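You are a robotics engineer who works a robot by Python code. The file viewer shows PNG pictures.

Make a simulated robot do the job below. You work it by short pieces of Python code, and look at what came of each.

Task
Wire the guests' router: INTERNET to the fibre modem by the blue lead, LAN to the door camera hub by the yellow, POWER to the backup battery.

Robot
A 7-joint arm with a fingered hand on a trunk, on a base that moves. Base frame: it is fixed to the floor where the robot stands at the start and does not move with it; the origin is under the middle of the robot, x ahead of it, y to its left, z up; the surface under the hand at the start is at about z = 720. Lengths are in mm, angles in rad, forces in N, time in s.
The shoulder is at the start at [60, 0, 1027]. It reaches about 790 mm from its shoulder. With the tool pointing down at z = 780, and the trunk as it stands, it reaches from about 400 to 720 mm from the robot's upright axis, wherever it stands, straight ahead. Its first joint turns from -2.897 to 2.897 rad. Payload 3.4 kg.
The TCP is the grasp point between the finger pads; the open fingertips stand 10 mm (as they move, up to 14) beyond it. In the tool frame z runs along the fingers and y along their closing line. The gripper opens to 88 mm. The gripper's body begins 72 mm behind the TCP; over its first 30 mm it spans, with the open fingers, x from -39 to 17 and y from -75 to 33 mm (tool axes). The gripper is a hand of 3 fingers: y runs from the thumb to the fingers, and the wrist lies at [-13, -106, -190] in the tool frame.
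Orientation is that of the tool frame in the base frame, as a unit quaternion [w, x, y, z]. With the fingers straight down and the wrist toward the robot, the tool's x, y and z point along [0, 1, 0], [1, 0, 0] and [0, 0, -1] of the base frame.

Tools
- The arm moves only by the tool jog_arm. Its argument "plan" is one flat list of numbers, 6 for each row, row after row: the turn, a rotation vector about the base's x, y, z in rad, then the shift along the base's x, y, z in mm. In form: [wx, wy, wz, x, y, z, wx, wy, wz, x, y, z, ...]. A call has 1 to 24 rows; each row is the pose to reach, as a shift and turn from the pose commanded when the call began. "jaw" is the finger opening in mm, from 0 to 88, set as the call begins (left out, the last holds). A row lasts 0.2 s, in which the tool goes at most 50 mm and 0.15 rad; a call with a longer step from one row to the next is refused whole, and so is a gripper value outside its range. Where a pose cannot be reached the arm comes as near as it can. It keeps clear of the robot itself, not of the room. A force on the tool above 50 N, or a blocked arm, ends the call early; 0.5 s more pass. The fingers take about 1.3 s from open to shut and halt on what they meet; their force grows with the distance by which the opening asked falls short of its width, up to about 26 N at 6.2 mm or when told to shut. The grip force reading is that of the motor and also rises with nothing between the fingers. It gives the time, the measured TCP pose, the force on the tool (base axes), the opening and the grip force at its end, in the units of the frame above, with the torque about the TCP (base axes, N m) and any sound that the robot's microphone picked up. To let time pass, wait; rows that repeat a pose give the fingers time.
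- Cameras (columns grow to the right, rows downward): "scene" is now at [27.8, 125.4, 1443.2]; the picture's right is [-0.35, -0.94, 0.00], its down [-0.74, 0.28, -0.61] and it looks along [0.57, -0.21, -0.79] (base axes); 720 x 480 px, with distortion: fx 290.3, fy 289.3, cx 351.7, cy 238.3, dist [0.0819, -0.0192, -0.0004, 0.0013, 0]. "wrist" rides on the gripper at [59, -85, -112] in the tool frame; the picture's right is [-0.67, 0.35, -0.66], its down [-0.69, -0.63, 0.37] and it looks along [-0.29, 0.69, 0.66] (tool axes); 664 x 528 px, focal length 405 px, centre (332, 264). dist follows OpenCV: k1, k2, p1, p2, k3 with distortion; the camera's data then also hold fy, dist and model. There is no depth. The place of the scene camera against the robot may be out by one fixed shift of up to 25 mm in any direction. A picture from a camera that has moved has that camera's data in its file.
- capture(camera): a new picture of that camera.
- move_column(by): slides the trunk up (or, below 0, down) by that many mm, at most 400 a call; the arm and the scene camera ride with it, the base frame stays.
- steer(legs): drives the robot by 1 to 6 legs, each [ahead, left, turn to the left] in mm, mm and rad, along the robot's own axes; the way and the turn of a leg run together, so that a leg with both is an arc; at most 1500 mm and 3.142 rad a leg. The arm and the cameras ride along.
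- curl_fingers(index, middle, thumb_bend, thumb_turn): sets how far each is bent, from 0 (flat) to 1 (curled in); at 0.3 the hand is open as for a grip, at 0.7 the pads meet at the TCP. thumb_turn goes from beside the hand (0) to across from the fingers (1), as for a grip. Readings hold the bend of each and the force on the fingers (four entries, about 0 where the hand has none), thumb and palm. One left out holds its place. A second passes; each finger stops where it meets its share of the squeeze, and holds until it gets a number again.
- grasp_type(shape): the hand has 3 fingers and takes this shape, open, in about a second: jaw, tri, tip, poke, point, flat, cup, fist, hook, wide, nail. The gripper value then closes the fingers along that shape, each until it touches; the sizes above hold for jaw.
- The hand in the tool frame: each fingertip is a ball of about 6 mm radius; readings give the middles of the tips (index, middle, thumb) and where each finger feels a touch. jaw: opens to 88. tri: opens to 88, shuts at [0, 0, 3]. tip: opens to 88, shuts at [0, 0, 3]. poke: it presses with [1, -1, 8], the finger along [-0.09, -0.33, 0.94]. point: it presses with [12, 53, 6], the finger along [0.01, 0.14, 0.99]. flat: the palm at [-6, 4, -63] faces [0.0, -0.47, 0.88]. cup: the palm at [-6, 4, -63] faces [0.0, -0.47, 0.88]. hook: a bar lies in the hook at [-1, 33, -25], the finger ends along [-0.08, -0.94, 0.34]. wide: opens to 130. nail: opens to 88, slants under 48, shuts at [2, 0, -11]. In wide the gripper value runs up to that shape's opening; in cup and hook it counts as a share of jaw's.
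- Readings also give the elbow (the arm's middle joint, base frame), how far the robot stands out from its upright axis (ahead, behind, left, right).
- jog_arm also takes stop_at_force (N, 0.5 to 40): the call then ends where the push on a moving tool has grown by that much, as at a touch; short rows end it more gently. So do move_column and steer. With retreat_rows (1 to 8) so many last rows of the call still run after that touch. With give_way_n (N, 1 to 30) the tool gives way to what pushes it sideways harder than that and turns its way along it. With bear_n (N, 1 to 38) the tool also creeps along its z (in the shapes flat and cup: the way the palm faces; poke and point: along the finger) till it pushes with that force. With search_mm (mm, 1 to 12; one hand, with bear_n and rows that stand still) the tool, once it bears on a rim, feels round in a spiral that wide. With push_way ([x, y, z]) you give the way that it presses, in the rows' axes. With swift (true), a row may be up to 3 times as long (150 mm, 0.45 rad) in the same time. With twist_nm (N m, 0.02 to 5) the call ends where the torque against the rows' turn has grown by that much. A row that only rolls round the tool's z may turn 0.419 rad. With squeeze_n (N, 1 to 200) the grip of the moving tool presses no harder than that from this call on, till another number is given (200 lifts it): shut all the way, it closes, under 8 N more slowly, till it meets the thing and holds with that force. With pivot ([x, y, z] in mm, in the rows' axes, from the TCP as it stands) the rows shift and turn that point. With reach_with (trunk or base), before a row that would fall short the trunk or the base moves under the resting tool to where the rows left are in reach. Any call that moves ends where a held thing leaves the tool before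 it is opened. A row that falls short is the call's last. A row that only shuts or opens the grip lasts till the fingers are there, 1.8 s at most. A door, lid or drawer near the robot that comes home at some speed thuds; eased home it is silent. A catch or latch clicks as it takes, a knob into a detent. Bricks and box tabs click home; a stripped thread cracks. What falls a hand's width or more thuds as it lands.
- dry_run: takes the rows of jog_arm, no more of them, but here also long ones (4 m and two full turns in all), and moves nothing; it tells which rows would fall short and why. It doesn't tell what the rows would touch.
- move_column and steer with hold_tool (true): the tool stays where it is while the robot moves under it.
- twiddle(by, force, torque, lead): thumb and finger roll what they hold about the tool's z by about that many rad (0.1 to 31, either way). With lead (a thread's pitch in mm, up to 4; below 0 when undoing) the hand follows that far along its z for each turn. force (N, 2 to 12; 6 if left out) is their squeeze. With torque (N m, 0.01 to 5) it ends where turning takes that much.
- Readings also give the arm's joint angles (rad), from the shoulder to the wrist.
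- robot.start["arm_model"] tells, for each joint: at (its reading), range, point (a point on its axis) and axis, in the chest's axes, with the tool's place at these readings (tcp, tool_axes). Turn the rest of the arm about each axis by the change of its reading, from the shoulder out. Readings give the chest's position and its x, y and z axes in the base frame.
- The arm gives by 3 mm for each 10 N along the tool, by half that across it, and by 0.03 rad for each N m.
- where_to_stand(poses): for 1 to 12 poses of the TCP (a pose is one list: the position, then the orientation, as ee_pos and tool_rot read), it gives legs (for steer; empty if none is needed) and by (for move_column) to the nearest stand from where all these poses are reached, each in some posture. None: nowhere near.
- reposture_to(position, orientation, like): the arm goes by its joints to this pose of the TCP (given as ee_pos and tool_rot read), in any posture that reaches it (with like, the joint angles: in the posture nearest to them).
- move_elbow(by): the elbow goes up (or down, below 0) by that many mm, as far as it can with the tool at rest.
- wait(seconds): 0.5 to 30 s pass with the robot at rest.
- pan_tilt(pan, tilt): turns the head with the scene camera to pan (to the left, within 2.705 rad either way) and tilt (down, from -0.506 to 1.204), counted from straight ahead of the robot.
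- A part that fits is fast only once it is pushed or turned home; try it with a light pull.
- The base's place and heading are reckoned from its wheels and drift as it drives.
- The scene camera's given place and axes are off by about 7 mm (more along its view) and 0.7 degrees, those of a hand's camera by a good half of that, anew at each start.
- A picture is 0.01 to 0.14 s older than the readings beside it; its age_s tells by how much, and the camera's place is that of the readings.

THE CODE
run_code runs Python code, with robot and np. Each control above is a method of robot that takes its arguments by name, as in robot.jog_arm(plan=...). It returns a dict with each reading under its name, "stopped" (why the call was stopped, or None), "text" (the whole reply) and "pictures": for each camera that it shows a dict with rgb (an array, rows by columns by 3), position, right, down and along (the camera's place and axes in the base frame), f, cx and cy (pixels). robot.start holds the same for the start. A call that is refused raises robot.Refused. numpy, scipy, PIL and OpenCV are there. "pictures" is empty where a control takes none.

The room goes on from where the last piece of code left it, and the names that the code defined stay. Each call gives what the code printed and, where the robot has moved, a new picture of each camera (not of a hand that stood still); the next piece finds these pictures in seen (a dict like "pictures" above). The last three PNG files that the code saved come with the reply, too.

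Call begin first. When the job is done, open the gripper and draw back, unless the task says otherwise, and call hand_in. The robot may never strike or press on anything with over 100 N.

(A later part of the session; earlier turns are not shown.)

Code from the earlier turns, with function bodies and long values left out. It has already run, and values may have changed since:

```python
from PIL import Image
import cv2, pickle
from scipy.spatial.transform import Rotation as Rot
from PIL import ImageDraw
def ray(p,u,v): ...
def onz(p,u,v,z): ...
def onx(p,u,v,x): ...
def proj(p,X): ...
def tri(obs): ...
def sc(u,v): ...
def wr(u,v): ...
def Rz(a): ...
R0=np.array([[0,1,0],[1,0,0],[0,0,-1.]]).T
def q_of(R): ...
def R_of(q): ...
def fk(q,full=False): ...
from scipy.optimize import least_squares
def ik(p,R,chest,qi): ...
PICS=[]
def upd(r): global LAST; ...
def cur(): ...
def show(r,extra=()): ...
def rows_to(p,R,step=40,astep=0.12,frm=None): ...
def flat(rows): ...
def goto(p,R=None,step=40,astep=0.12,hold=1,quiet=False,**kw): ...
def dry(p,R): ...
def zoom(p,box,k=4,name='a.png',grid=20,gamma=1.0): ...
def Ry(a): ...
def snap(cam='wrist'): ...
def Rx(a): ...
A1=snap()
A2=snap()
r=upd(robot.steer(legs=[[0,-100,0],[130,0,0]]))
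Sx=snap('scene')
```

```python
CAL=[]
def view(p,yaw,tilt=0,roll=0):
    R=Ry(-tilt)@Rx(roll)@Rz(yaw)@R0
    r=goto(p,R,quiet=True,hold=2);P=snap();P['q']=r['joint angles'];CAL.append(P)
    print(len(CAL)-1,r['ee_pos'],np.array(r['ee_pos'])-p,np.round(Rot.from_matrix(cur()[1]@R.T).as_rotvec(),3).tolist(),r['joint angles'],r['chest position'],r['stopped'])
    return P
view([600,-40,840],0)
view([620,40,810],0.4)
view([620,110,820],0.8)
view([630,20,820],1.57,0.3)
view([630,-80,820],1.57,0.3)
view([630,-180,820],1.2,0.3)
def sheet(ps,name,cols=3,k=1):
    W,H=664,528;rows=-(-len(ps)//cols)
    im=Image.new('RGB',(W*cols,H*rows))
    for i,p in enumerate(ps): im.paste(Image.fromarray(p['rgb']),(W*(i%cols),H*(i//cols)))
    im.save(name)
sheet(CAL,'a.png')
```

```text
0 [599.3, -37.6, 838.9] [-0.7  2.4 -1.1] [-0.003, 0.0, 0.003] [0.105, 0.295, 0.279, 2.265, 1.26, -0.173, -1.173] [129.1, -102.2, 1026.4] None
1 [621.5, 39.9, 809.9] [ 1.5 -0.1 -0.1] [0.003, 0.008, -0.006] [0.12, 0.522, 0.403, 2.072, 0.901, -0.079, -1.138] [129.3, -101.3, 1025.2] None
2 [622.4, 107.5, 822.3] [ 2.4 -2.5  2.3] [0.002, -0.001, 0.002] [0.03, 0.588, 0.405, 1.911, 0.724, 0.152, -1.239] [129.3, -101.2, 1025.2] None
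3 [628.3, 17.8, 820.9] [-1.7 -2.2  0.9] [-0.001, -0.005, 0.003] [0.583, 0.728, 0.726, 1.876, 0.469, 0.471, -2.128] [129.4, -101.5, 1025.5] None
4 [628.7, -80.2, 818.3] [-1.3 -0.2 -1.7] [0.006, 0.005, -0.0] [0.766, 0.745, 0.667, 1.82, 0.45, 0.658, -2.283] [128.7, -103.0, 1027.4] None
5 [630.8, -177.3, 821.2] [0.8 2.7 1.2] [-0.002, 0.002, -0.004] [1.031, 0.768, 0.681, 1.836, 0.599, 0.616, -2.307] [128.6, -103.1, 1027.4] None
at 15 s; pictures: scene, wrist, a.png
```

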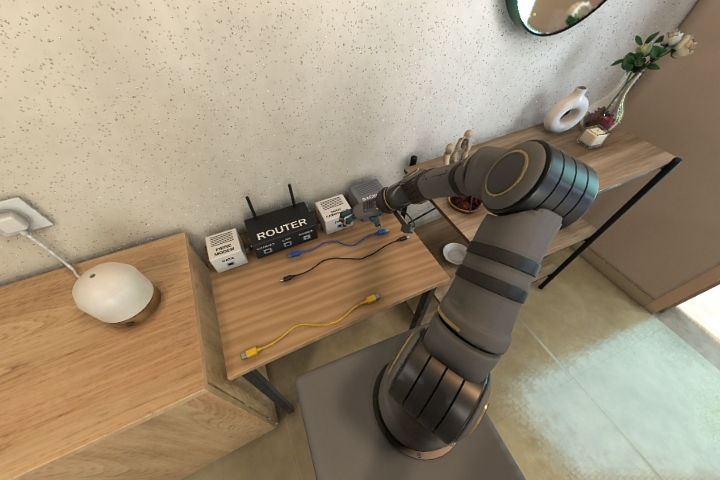

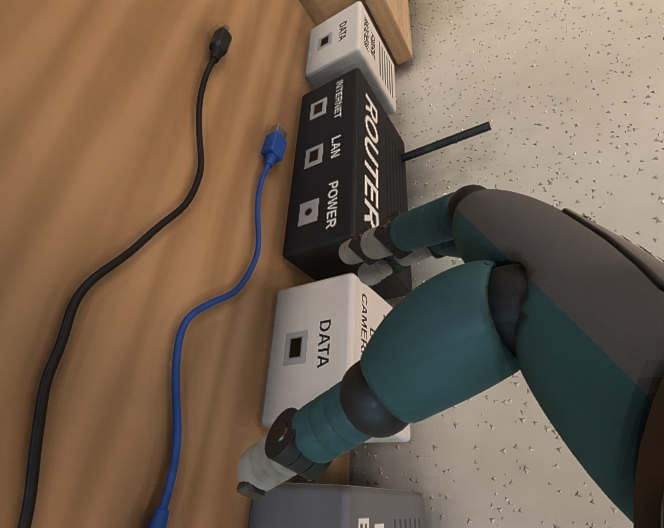

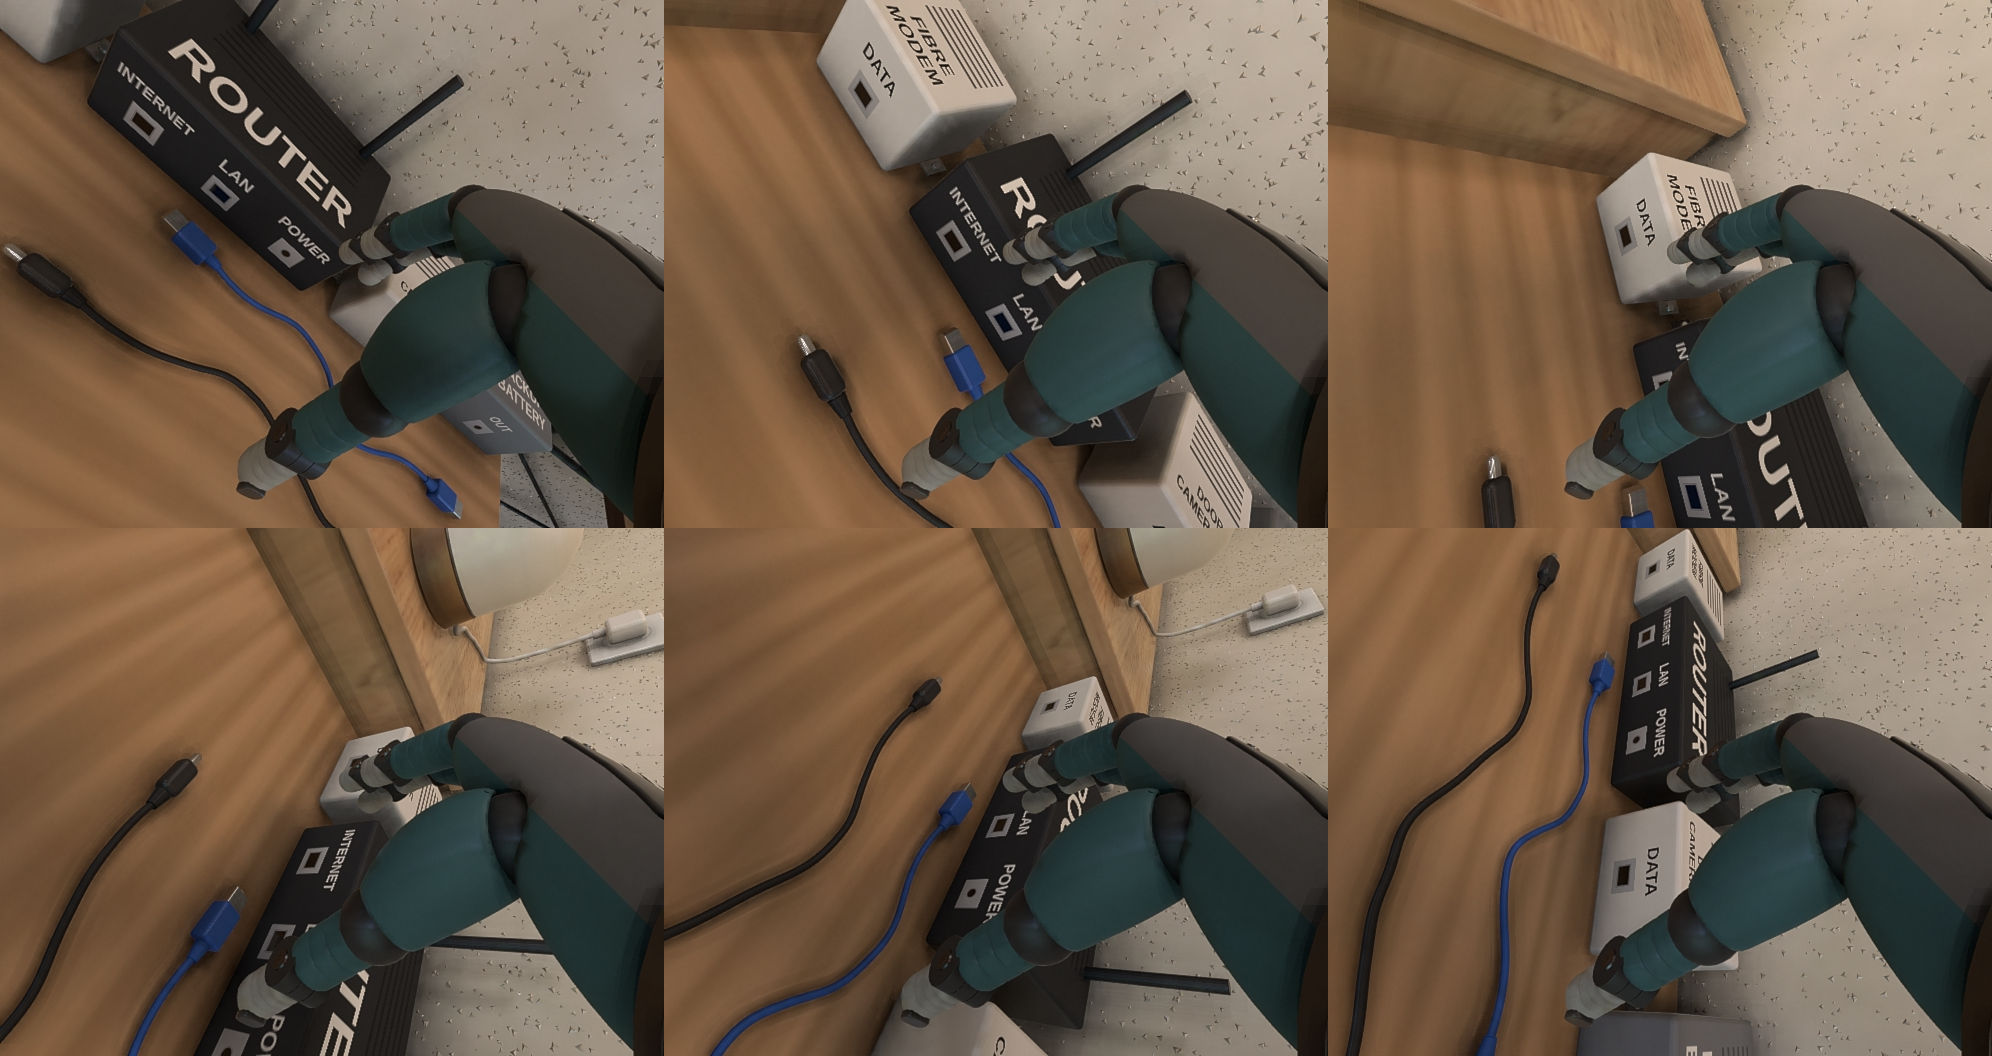

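```python
view([630,-260,810],1.2,0.3)
view([620,-240,810],0.6,0.2)
view([620,-200,810],0.0,0.0)
view([600,-120,810],-0.4,0.0)
view([590,-60,790],0.3,0.3)
view([590,60,850],0.0,0.0)
sheet(CAL[6:],'a.png')
```

```text
6 [632.4, -259.1, 809.6] [ 2.4  0.9 -0.4] [-0.003, -0.004, 0.004] [1.075, 0.892, 0.586, 1.6, 0.499, 0.808, -2.339] [128.6, -103.3, 1027.4] None
7 [617.9, -241.3, 807.8] [-2.1 -1.3 -2.2] [0.003, 0.004, -0.004] [1.223, 0.778, 0.721, 1.944, 0.866, 0.365, -2.161] [128.5, -103.2, 1027.4] None
8 [618.2, -200.8, 811.0] [-1.8 -0.8  1. ] [-0.001, -0.007, 0.0] [1.15, 0.691, 0.901, 2.115, 1.269, -0.216, -1.869] [128.5, -103.1, 1026.9] None
9 [601.1, -121.4, 809.5] [ 1.1 -1.4 -0.5] [-0.002, -0.001, 0.001] [0.977, 0.742, 1.077, 2.248, 1.192, -0.771, -1.232] [128.6, -103.0, 1027.1] None
10 [590.7, -59.4, 789.8] [ 0.7  0.6 -0.2] [-0.008, 0.009, 0.002] [1.091, 0.935, 1.026, 2.429, 0.192, -0.674, -1.154] [128.3, -101.4, 1027.2] None
11 [589.7, 61.2, 850.4] [-0.3  1.2  0.4] [0.006, -0.006, -0.006] [0.597, 0.703, 1.194, 2.169, 1.391, -0.805, -1.389] [128.4, -101.0, 1027.7] None
at 25 s; pictures: scene, wrist, a.png
```

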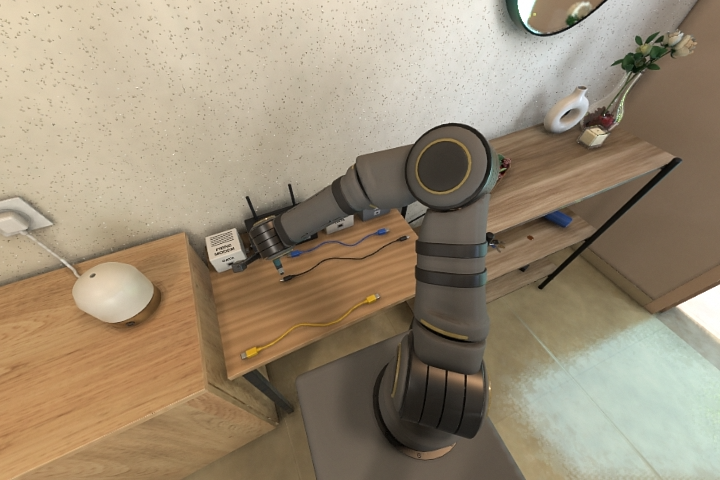

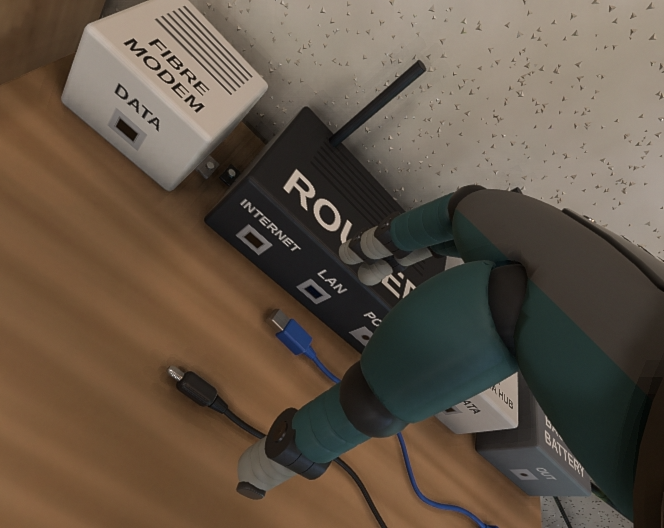

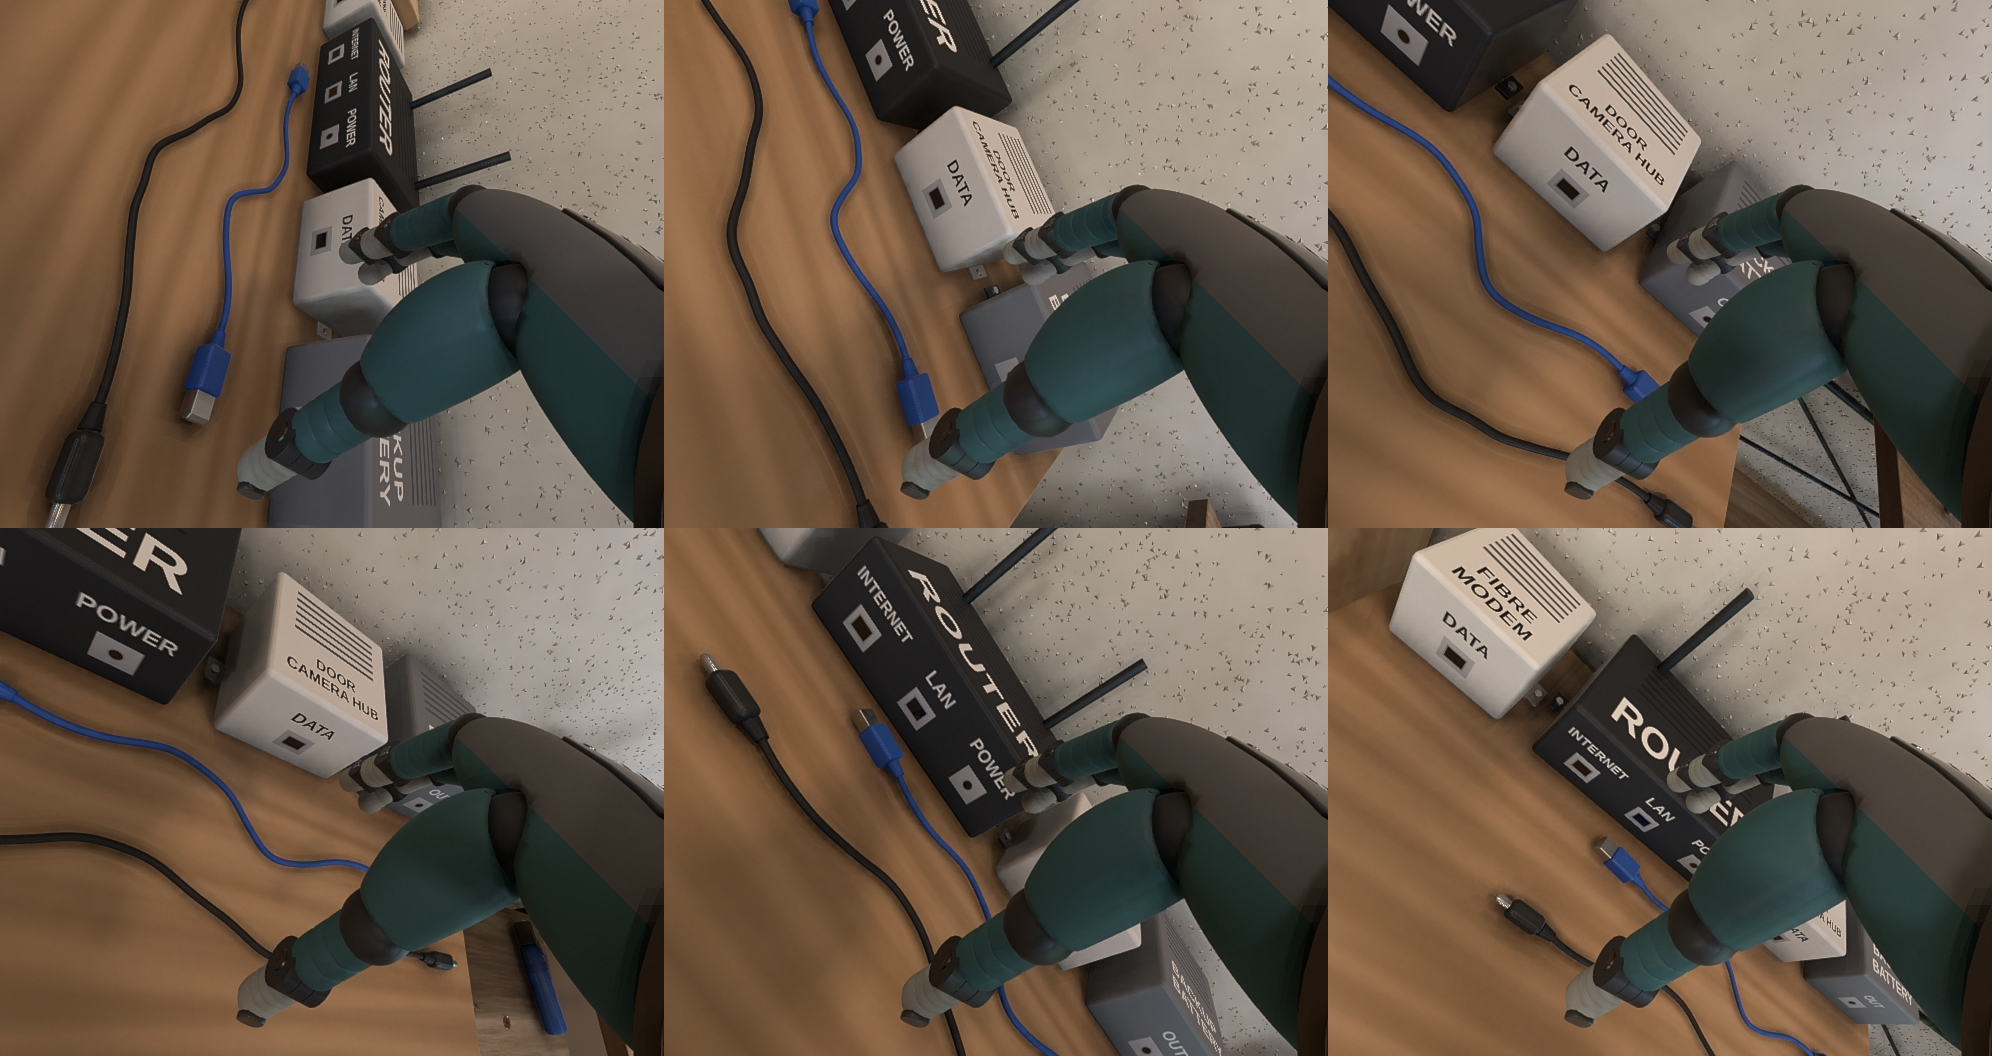

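```python
obs0={0:dict(inet=(144,123),lan=(220,192),pow=(286,253),bat=(478,427)),1:dict(modem=(198,95),inet=(290,241),lan=(339,323)),2:dict(modem=(297,237),lan=(365,497)),3:dict(inet=(313,332)),
4:dict(modem=(386,178),lan=(336,297),pow=(307,365)),5:dict(modem=(324,41),inet=(318,107),lan=(313,155),pow=(308,212),hub=(295,348)),6:dict(inet=(337,53),lan=(333,91),pow=(330,136),hub=(321,241)),
7:dict(pow=(215,59),hub=(272,199)),8:dict(pow=(76,37),hub=(239,188)),9:dict(pow=(116,127),hub=(293,214),bat=(419,277)),10:dict(inet=(198,100),lan=(252,181),pow=(302,257)),11:dict(modem=(127,130),inet=(253,240),lan=(314,292),bat=(523,474))}
names=['modem','inet','lan','pow','hub','bat']
SK={}
for n in names:
    X,e=tri([(CAL[i],*o[n]) for i,o in obs0.items() if n in o]);SK[n]=X;print(n,X,e)
def projN(p,X):
    c=(X-p['position'])@np.array([p['right'],p['down'],p['along']]).T
    return np.stack([p['cx']+p['f']*c[...,0]/c[...,2],p['cy']+p['f']*c[...,1]/c[...,2]],-1)
def rect(p,C,ex,ey,w,h,k=8):
    a=(np.arange(int(w*k))+.5)/k-w/2;b=(np.arange(int(h*k))+.5)/k-h/2
    X=np.array(C)+a[None,:,None]*np.array(ex)+b[:,None,None]*np.array(ey)
    uv=projN(p,X).astype(np.float32)
    return cv2.remap(p['rgb'],uv[...,0],uv[...,1],cv2.INTER_CUBIC)
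tiles=[]
for n in names:
    row=[]
    for i,o in obs0.items():
        if n in o:
            C=onx(CAL[i],*o[n],SK[n][0]);row.append(rect(CAL[i],C,[0,-1,0],[0,0,-1],30,26,7))
    while len(row)<8: row.append(np.zeros_like(row[0]))
    tiles.append(np.hstack(row))
Image.fromarray(np.vstack(tiles)).save('a.png')
```

```text
modem [689.29 192.26 743.54] [0.3, 1.3, 0.4, 0.6, 0.8]
inet [695.03  87.28 745.27] [1.0, 0.7, 1.1, 0.8, 1.0, 2.1, 1.0]
lan [699.46  28.52 744.07] [1.1, 0.2, 2.6, 0.4, 0.5, 1.6, 2.3, 0.8]
pow [702.63 -32.43 744.79] [0.9, 1.1, 0.1, 1.1, 1.3, 1.6, 0.6, 0.8]
hub [ 710.3  -140.92  744.12] [0.3, 1.1, 0.6, 0.6, 0.4]
bat [ 724.83 -277.7   737.12] [0.2, 0.3, 0.4]
at 25 s; pictures: a.png
```

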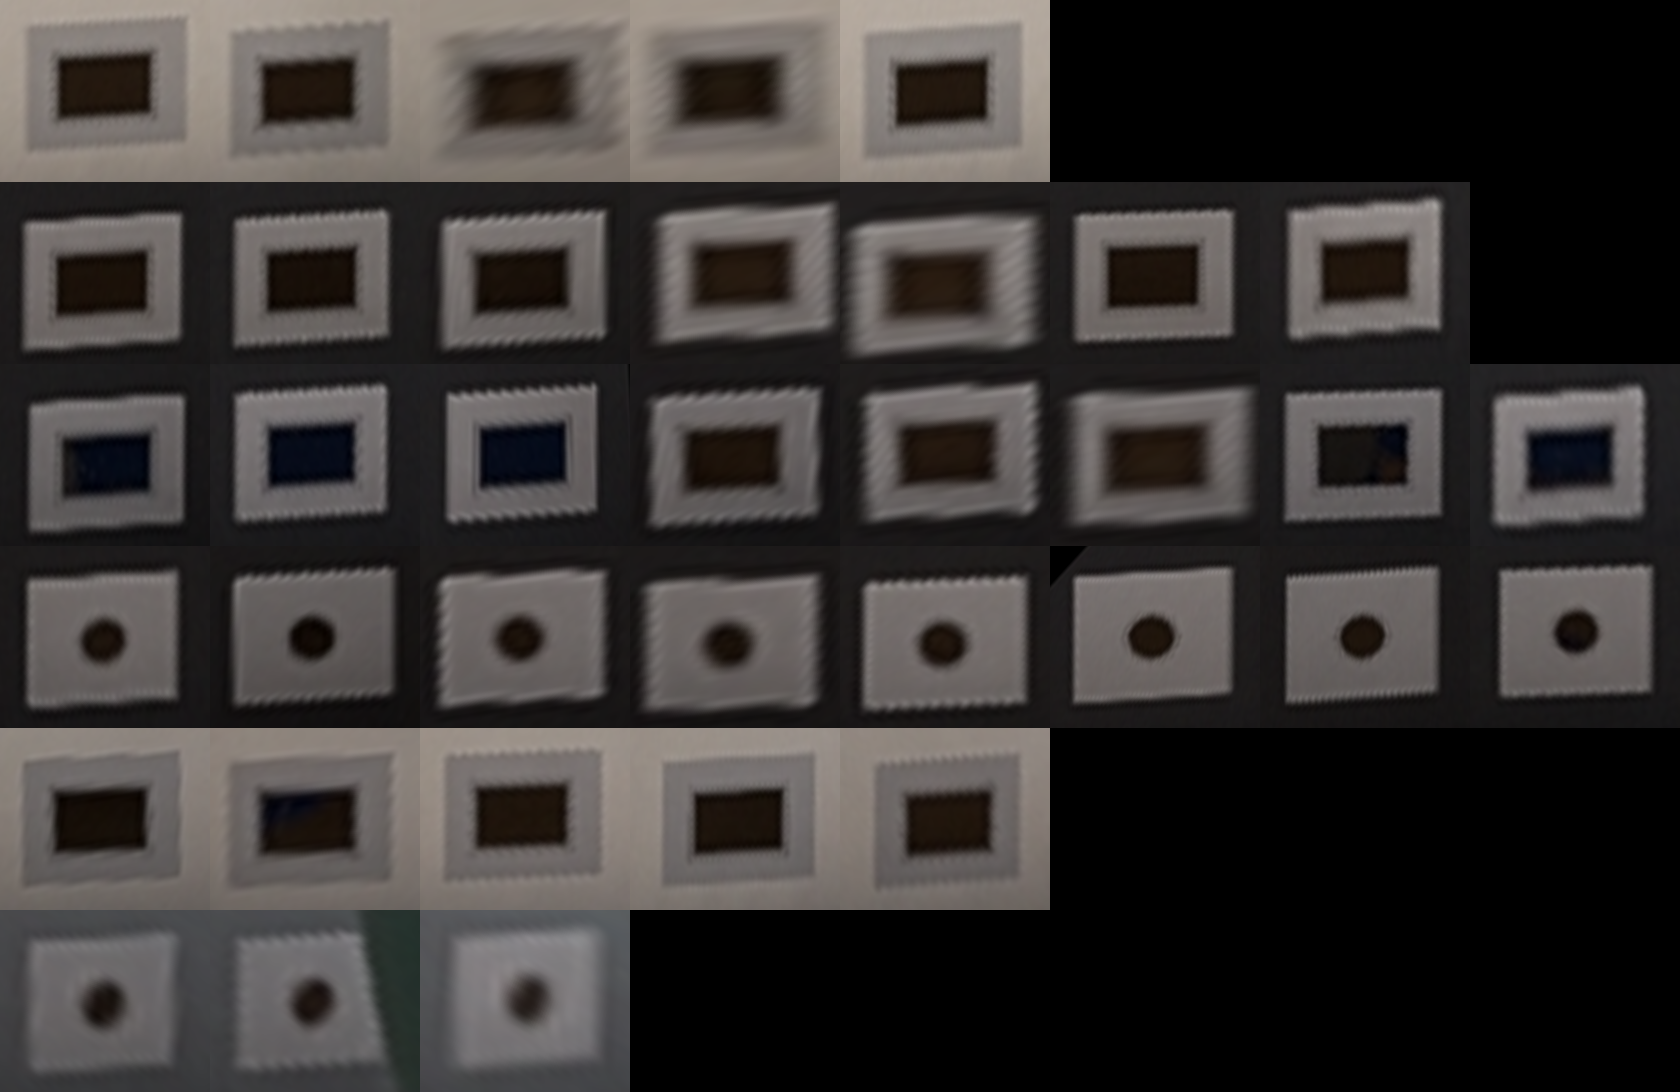

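```python
from scipy import ndimage as ndi
YAW=0.064
def refine(p,u,v,X0,yaw=YAW,k=8):
    nrm=np.array([np.cos(yaw),np.sin(yaw),0]);ex=np.array([np.sin(yaw),-np.cos(yaw),0]);ey=np.array([0,0,-1.])
    for it in range(2):
        o,d=ray(p,u,v);C=o+d*((X0-o)@nrm)/(d@nrm)
        im=rect(p,C,ex,ey,18,14,k).astype(float).mean(2)
        lo=np.median(im[48:64,64:80]);hi=np.median(np.r_[im[:8].ravel(),im[-8:].ravel()])
        w=np.clip((hi-im)/(hi-lo),0,1);m=w>.5
        lab,_=ndi.label(m);m=lab==lab[56,72]
        cy,cx=ndi.center_of_mass(m)
        C=C+ex*((cx+.5)/k-9)+ey*((cy+.5)/k-7);u,v=proj(p,C)
    return u,v,m.sum()/k/k
OBS=[]
for i,o in obs0.items():
    for n in o:
        u,v,a=refine(CAL[i],*o[n],SK[n]);OBS.append((i,n,u,v))
def camR(p): return np.array([p['right'],p['down'],p['along']]).T
# nominal mounting
Rc_t=np.mean([P['ee'][1].T@camR(P) for P in CAL],0);tc_t=np.mean([P['ee'][1].T@(P['position']-P['ee'][0]) for P in CAL],0)
U,_,Vt=np.linalg.svd(Rc_t);Rc_t=U@Vt
print(Rc_t,tc_t,np.std([P['ee'][1].T@(P['position']-P['ee'][0]) for P in CAL],0))
def corr(p,c,d=None):
    U,_,Vt=np.linalg.svd(camR(p));R=U@Vt;Rt=R@Rc_t.T
    pos=p['position']+Rt@c[:3];R=Rt@Rot.from_rotvec(c[3:6]).as_matrix()@Rc_t
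    q=dict(p);q['tcp']=p['position']-Rt@tc_t;q['Rt']=Rt
    if d is not None:
        dR=Rot.from_rotvec(d[3:]).as_matrix();pos=q['tcp']+dR@(pos-q['tcp'])+d[:3];R=dR@R
    q.update(position=pos,right=R[:,0],down=R[:,1],along=R[:,2]);
    if len(c)>6: q['f']=p['f']*(1+c[6])
    return q
def ba(OBS,CAL,sp=0.4,sr=0.0015,sf=1e-4):
    nv=len(CAL)
    def f(x):
        c=x[:7];X=x[7:25].reshape(6,3);D=x[25:].reshape(nv,6)
        cams=[corr(CAL[i],c,D[i]) for i in range(nv)]
        r=[(proj(cams[i],X[names.index(n)])-(u,v))/0.3 for i,n,u,v in OBS]
        return np.r_[np.ravel(r),c[:3]/4,c[3:6]/0.008,c[6]/sf,(D[:,:3]/sp).ravel(),(D[:,3:]/sr).ravel()]
    s=least_squares(f,np.r_[np.zeros(7),np.ravel([SK[n] for n in names]),np.zeros(6*nv)],x_scale='jac')
    cov=np.linalg.inv(s.jac.T@s.jac);sd=np.sqrt(np.diag(cov))
    print('cost',2*s.cost,'n',2*len(OBS)-18);print('c',np.round(s.x[:7],4).tolist(),'\nsd',np.round(sd[:7],4).tolist())
    print(np.c_[s.x[7:25].reshape(6,3),sd[7:25].reshape(6,3)]);print('pix rms',np.sqrt(np.mean(s.fun[:2*len(OBS)]**2))*.3)
    D=s.x[25:].reshape(nv,6);print(np.c_[D[:,:3],D[:,3:]*1000])
    return s
s=ba(OBS,CAL);s2=ba(OBS,CAL,sf=0.02)
```

```text
[[-0.67 -0.69 -0.29]
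 [ 0.35 -0.63  0.69]
 [-0.66  0.37  0.66]] [  59.67  -85.02 -111.84] [1.   0.92 0.48]
cost 31.611889676300066 n 54
c [2.291, -2.1515, -2.136, 0.0004, -0.0047, 0.0046, 0.0] 
sd [0.663, 0.5533, 1.7805, 0.0022, 0.0018, 0.0018, 0.0001]
[[ 689.56  193.33  743.89    0.69    0.67    1.99]
 [ 695.8    88.21  744.16    0.48    0.47    1.87]
 [ 699.38   28.26  744.25    0.4     0.44    1.82]
 [ 702.91  -31.65  744.41    0.39    0.45    1.79]
 [ 709.71 -141.19  744.39    0.46    0.46    1.76]
 [ 715.77 -268.27  746.26    2.64    3.73    3.23]]
pix rms 0.06990191503147603
[[ 0.39 -0.2  -0.1  -0.25 -0.35  0.54]
 [ 0.02 -0.05  0.14  0.06 -0.16  0.02]
 [-0.1  -0.62 -0.1  -0.77  0.21 -0.86]
 [-0.25  0.   -0.24 -0.23  0.5   0.25]
 [-0.03  0.17  0.21  0.14 -0.19  0.77]
 [-0.08  0.19 -0.19  0.43  0.32 -0.77]
 [ 0.62 -0.34  0.15 -0.46 -0.76 -2.  ]
 [-0.13 -0.09 -0.22 -0.48  0.39  0.2 ]
 [-0.18  0.03 -0.14 -0.34  0.32  0.49]
 [-0.33 -0.32  0.01 -0.65  0.26 -0.71]
 [-0.25  0.94  0.22  0.87 -0.17  1.95]
 [ 0.34  0.29  0.26  0.74 -0.89  0.07]]
cost 30.327301037396744 n 54
c [2.6373, -3.1595, -2.67, -0.0002, -0.0045, 0.0041, 0.0056] 
sd [0.7322, 1.0464, 1.8443, 0.0022, 0.0018, 0.0018, 0.0049]
[[ 689.74  193.5   743.44    0.7     0.69    2.03]
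 [ 695.88   88.29  743.85    0.49    0.48    1.89]
 [ 699.42   28.34  743.98    0.4     0.45    1.83]
 [ 702.91  -31.54  744.18    0.39    0.46    1.81]
 [ 709.63 -141.11  744.25    0.47    0.47    1.77]
 [ 717.79 -270.63  744.      3.23    4.31    3.83]]
pix rms 0.06730120786890814
[[ 0.32 -0.14 -0.07 -0.33 -0.32  0.15]
 [ 0.04 -0.06  0.12 -0.   -0.17 -0.05]
 [-0.08 -0.64 -0.09 -0.84  0.17 -0.83]
 [-0.22 -0.03 -0.24 -0.27  0.46  0.19]
 [ 0.    0.18  0.22  0.17 -0.23  0.64]
 [-0.11  0.18 -0.16  0.44  0.31 -0.43]
 [ 0.58 -0.33  0.2  -0.3  -0.78 -1.64]
 [-0.17 -0.05 -0.2  -0.42  0.4   0.39]
 [-0.1   0.02 -0.19 -0.42  0.33  0.27]
 [-0.28 -0.39 -0.04 -0.6   0.3  -0.64]
 [-0.27  0.95  0.19  0.81 -0.11  1.99]
 [ 0.29  0.31  0.26  0.94 -0.81  0.  ]]
at 25 s; pictures: none, as the robot has not moved
```

```python
CC=s.x[:6].copy()
for i,n in enumerate(names): SK[n]=s.x[7+3*i:10+3*i].copy()
Dv=s.x[25:].reshape(-1,6)
CV=[corr(P,CC,Dv[i]) for i,P in enumerate(CAL)]
def topview(p,C,w=70,h=70,k=8,grid=10,gamma=0.7):
    a=rect(p,C,[0,-1,0],[-1,0,0],w,h,k);a=(255*(a/255.)**gamma).astype(np.uint8);im=Image.fromarray(a);d=ImageDraw.Draw(im)
    for y in range(int(np.ceil((C[1]-w/2)/grid))*grid,int(C[1]+w/2)+1,grid):
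        X=(C[1]+w/2-y)*k;d.line([X,0,X,8],fill='red');d.text((X+2,8),str(y),fill='red')
        for x in range(int(np.ceil((C[0]-h/2)/grid))*grid,int(C[0]+h/2)+1,grid):
            Y=(C[0]+h/2-x)*k;d.ellipse([X-1,Y-1,X+1,Y+1],fill='red')
    for x in range(int(np.ceil((C[0]-h/2)/grid))*grid,int(C[0]+h/2)+1,grid):
        Y=(C[0]+h/2-x)*k;d.line([0,Y,8,Y],fill='red');d.text((10,Y-5),str(x),fill='red')
    return im
def tile(ims,name,cols=3):
    W=max(i.size[0] for i in ims);H=max(i.size[1] for i in ims);im=Image.new('RGB',(W*min(cols,len(ims)),H*(-(-len(ims)//cols))))
    for i,a in enumerate(ims): im.paste(a,(W*(i%cols),H*(i//cols)))
    im.save(name)
tile([topview(CV[i],[665,20,731]) for i in (0,1,3,4,10,11)],'a.png')
tile([topview(CV[i],[595,55,726]) for i in (0,1,3,4,10,11)],'b.png')
tile([topview(CV[i],[648,-255,731]) for i in (0,6,7)]+[topview(CV[i],[610,-310,726]) for i in (6,9,8)],'c.png')
```

```text
at 25 s; pictures: a.png, b.png, c.png
```

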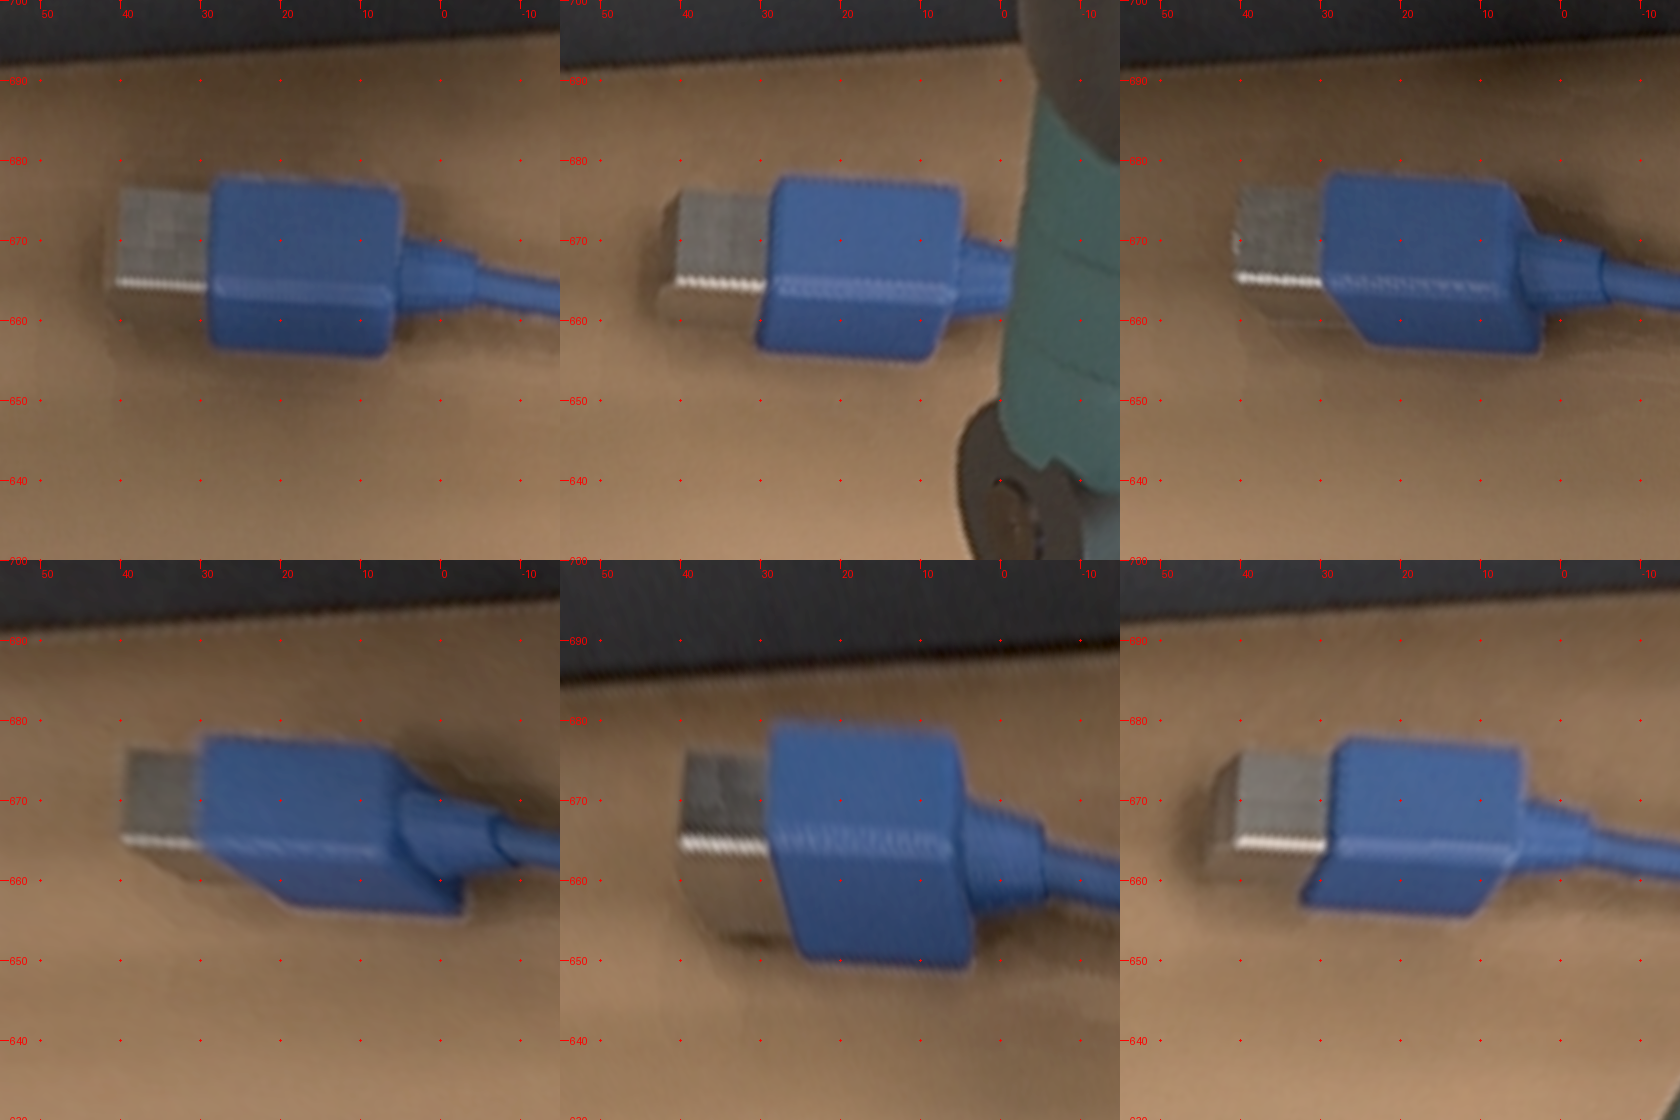

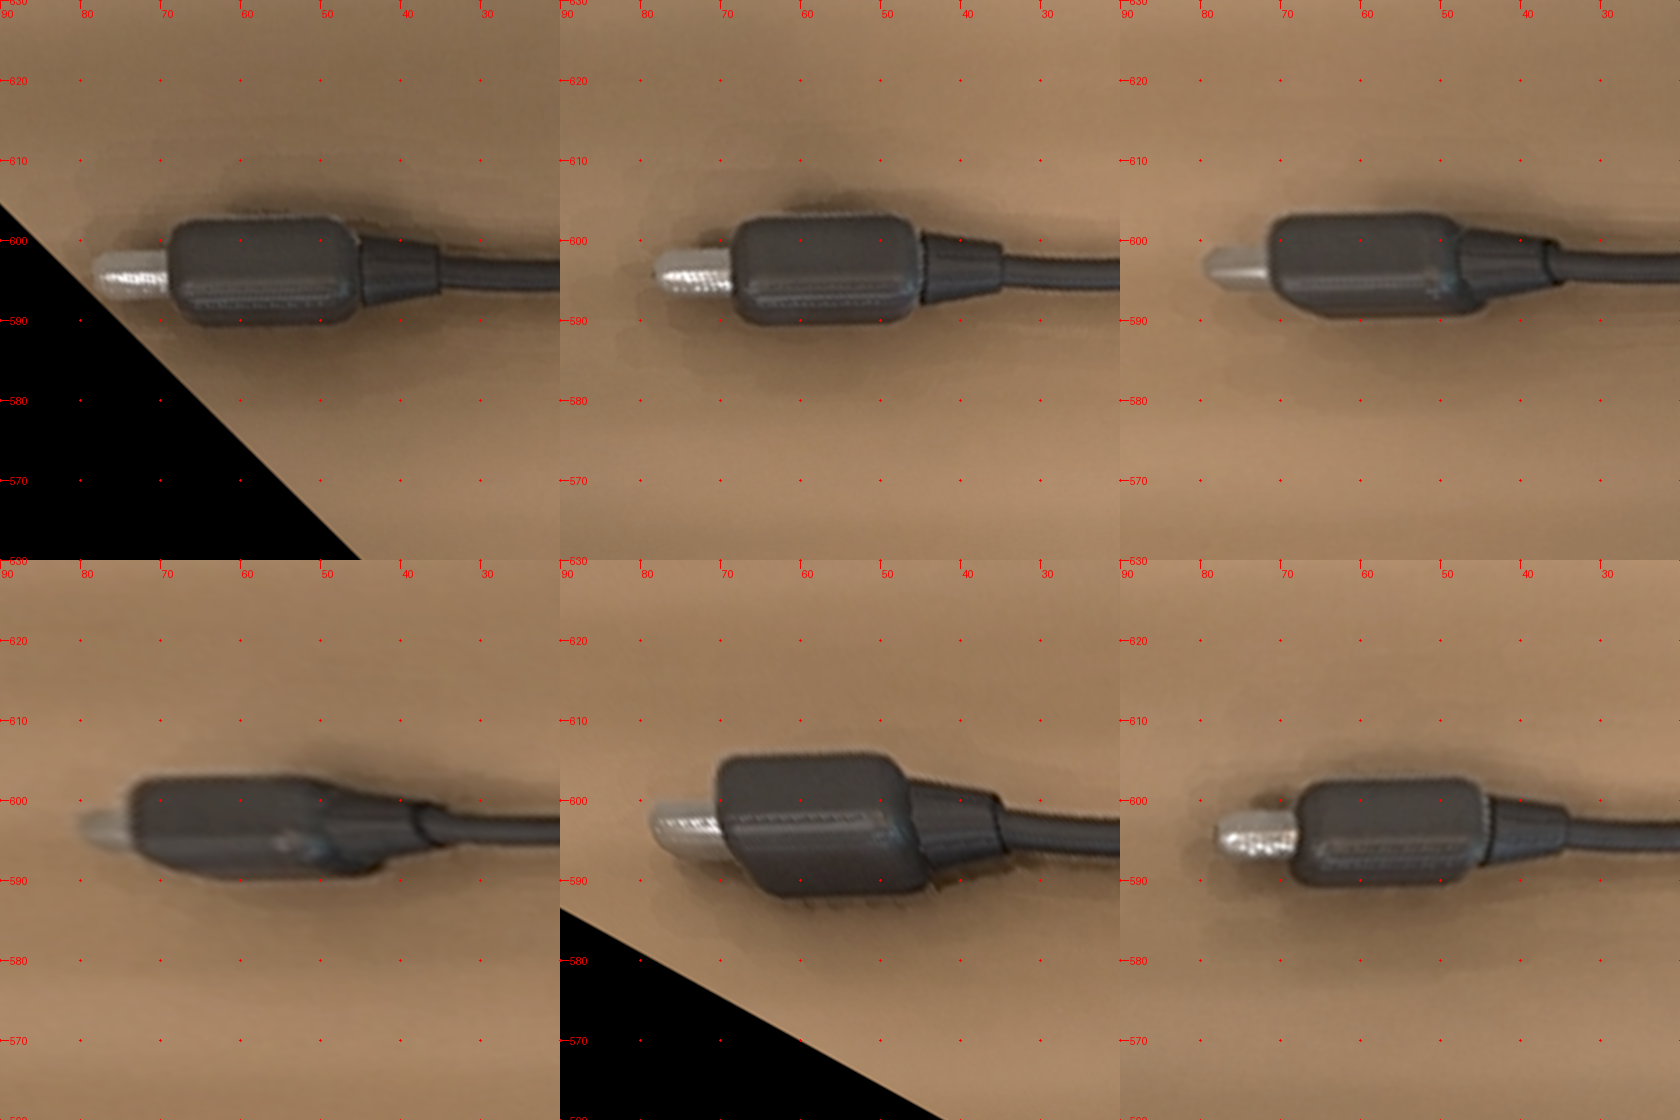

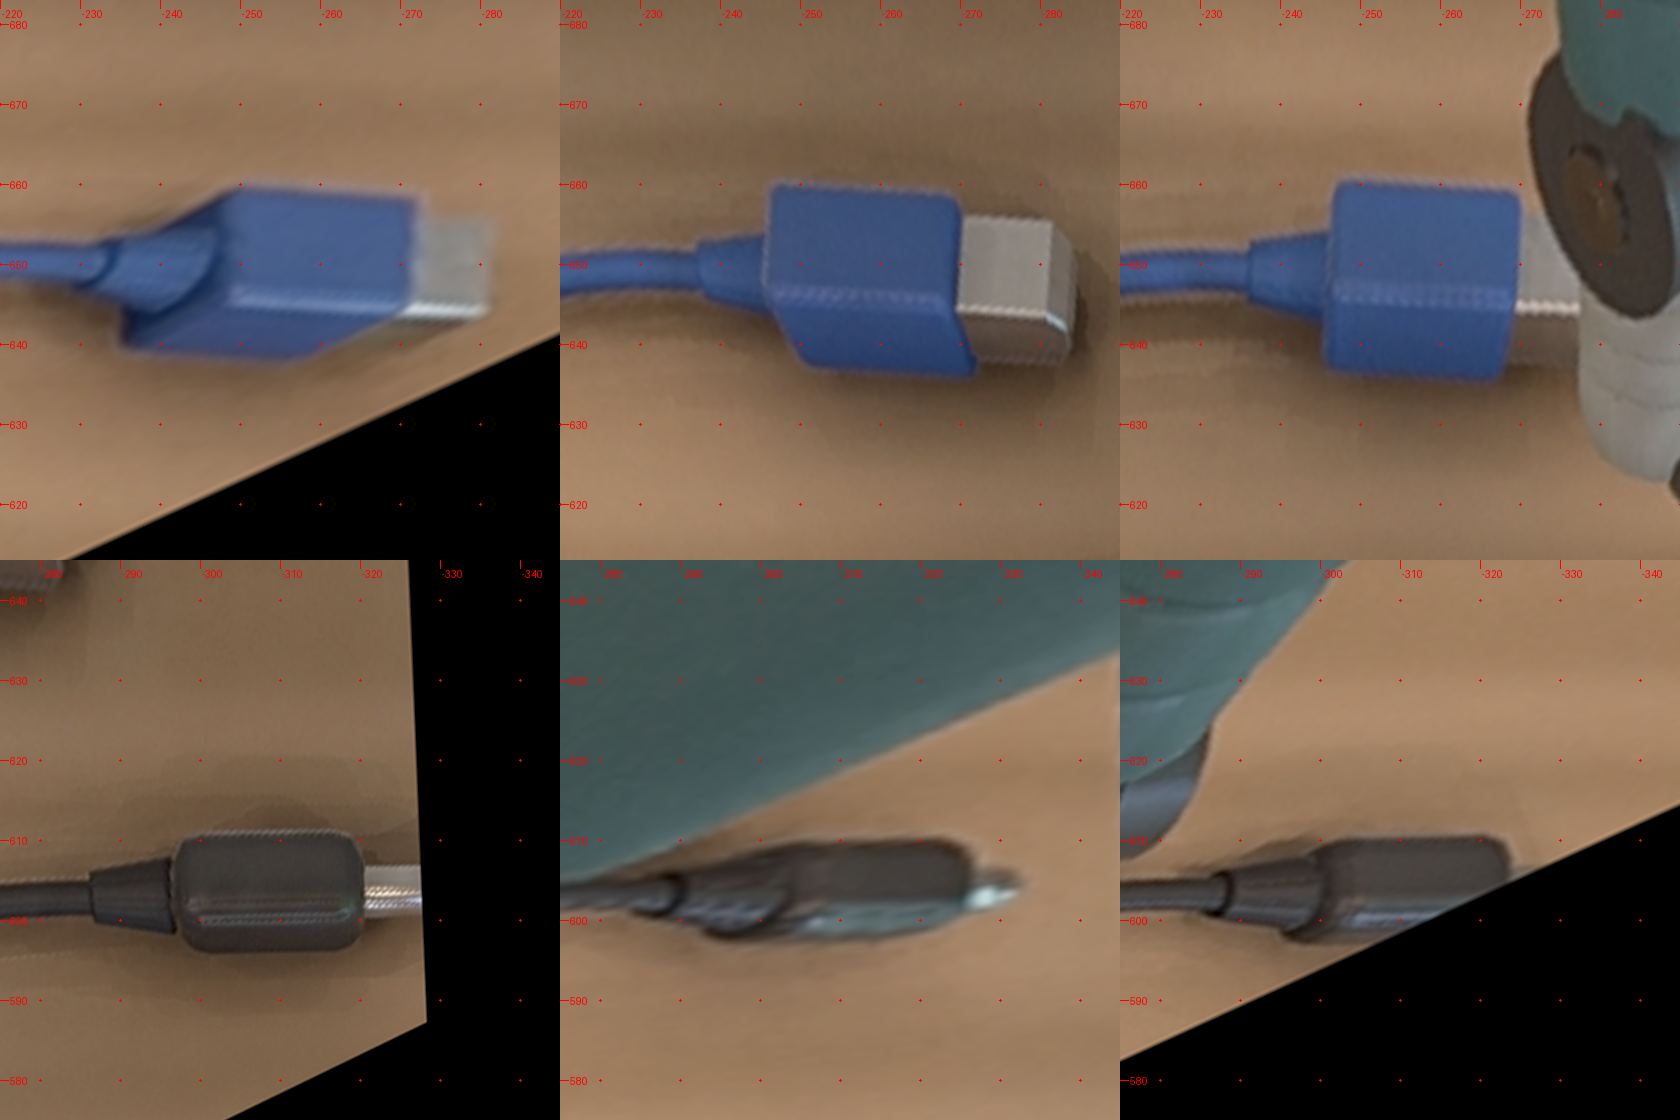

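```python
def hold(n=2,**kw):
    return upd(robot.jog_arm(plan=[0.]*(6*n),**kw))
r=upd(robot.wait(seconds=0.5));P=snap();print(r['ee_pos'],corr(P,CC)['tcp'])
ims=[]
for sh in ('jaw','tri','tip'):
    r=upd(robot.grasp_type(shape=sh))
    for w in (30,14):
        r=hold(3,jaw=w);P=snap();print(sh,w,r['grip_width'],r['fingertips'],r['bend'],r['ee_pos'],corr(P,CC)['tcp'])
        Pc=corr(P,CC);im=zoom(P,(200,150,560,450),2,None,40);d=ImageDraw.Draw(im)
        for t in r['fingertips']+[[-28,0,3]]:
            u,v=proj(Pc,Pc['tcp']+Pc['Rt']@np.array(t));u=(u-200+.5)*2;v=(v-150+.5)*2;rr=6*405/150*2 if t[0]>-20 else 4;d.ellipse([u-rr,v-rr,u+rr,v+rr],outline='yellow')
        ims.append(im)
tile([ims[i] for i in (0,2,4,1,3,5)],'a.png')
```

```text
[591.3, 60.0, 851.5] [590.03  60.77 850.02]
jaw 30 30.9 [[5.0, 19.7, 3.6], [-9.6, 21.2, 2.8], [0.9, -21.5, 1.8]] [0.57, 0.56, 0.55, 1.0] [591.2, 60.0, 851.5] [590.03  60.87 850.03]
jaw 14 12.5 [[4.7, 12.1, 3.0], [-8.7, 11.6, 2.7], [-0.1, -13.4, 2.7]] [0.65, 0.64, 0.65, 1.0] [591.2, 60.0, 851.5] [590.03  60.77 850.03]
tri 30 29.4 [[7.5, 20.3, 3.1], [-7.4, 21.6, 2.7], [0.1, -21.5, 3.2]] [0.56, 0.56, 0.57, 1.0] [591.2, 60.0, 851.5] [590.03  60.77 850.03]
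tri 14 13.6 [[6.5, 11.5, 4.3], [-6.9, 11.3, 2.5], [0.0, -10.1, 1.4]] [0.64, 0.65, 0.64, 1.0] [591.2, 60.0, 851.5] [590.03  60.77 850.03]
tip 30 29.9 [[0.0, 20.6, 3.8], [-8.0, -2.9, -39.7], [-0.3, -21.7, 2.1]] [0.56, 0.93, 0.56, 1.0] [591.2, 60.0, 851.5] [590.03  60.77 850.03]
tip 14 12.8 [[-0.2, 12.0, 3.1], [-7.8, -3.3, -38.8], [0.2, -13.4, 2.8]] [0.63, 0.93, 0.64, 1.0] [591.2, 60.0, 851.5] [590.03  60.77 850.03]
at 38 s; pictures: scene, wrist
```

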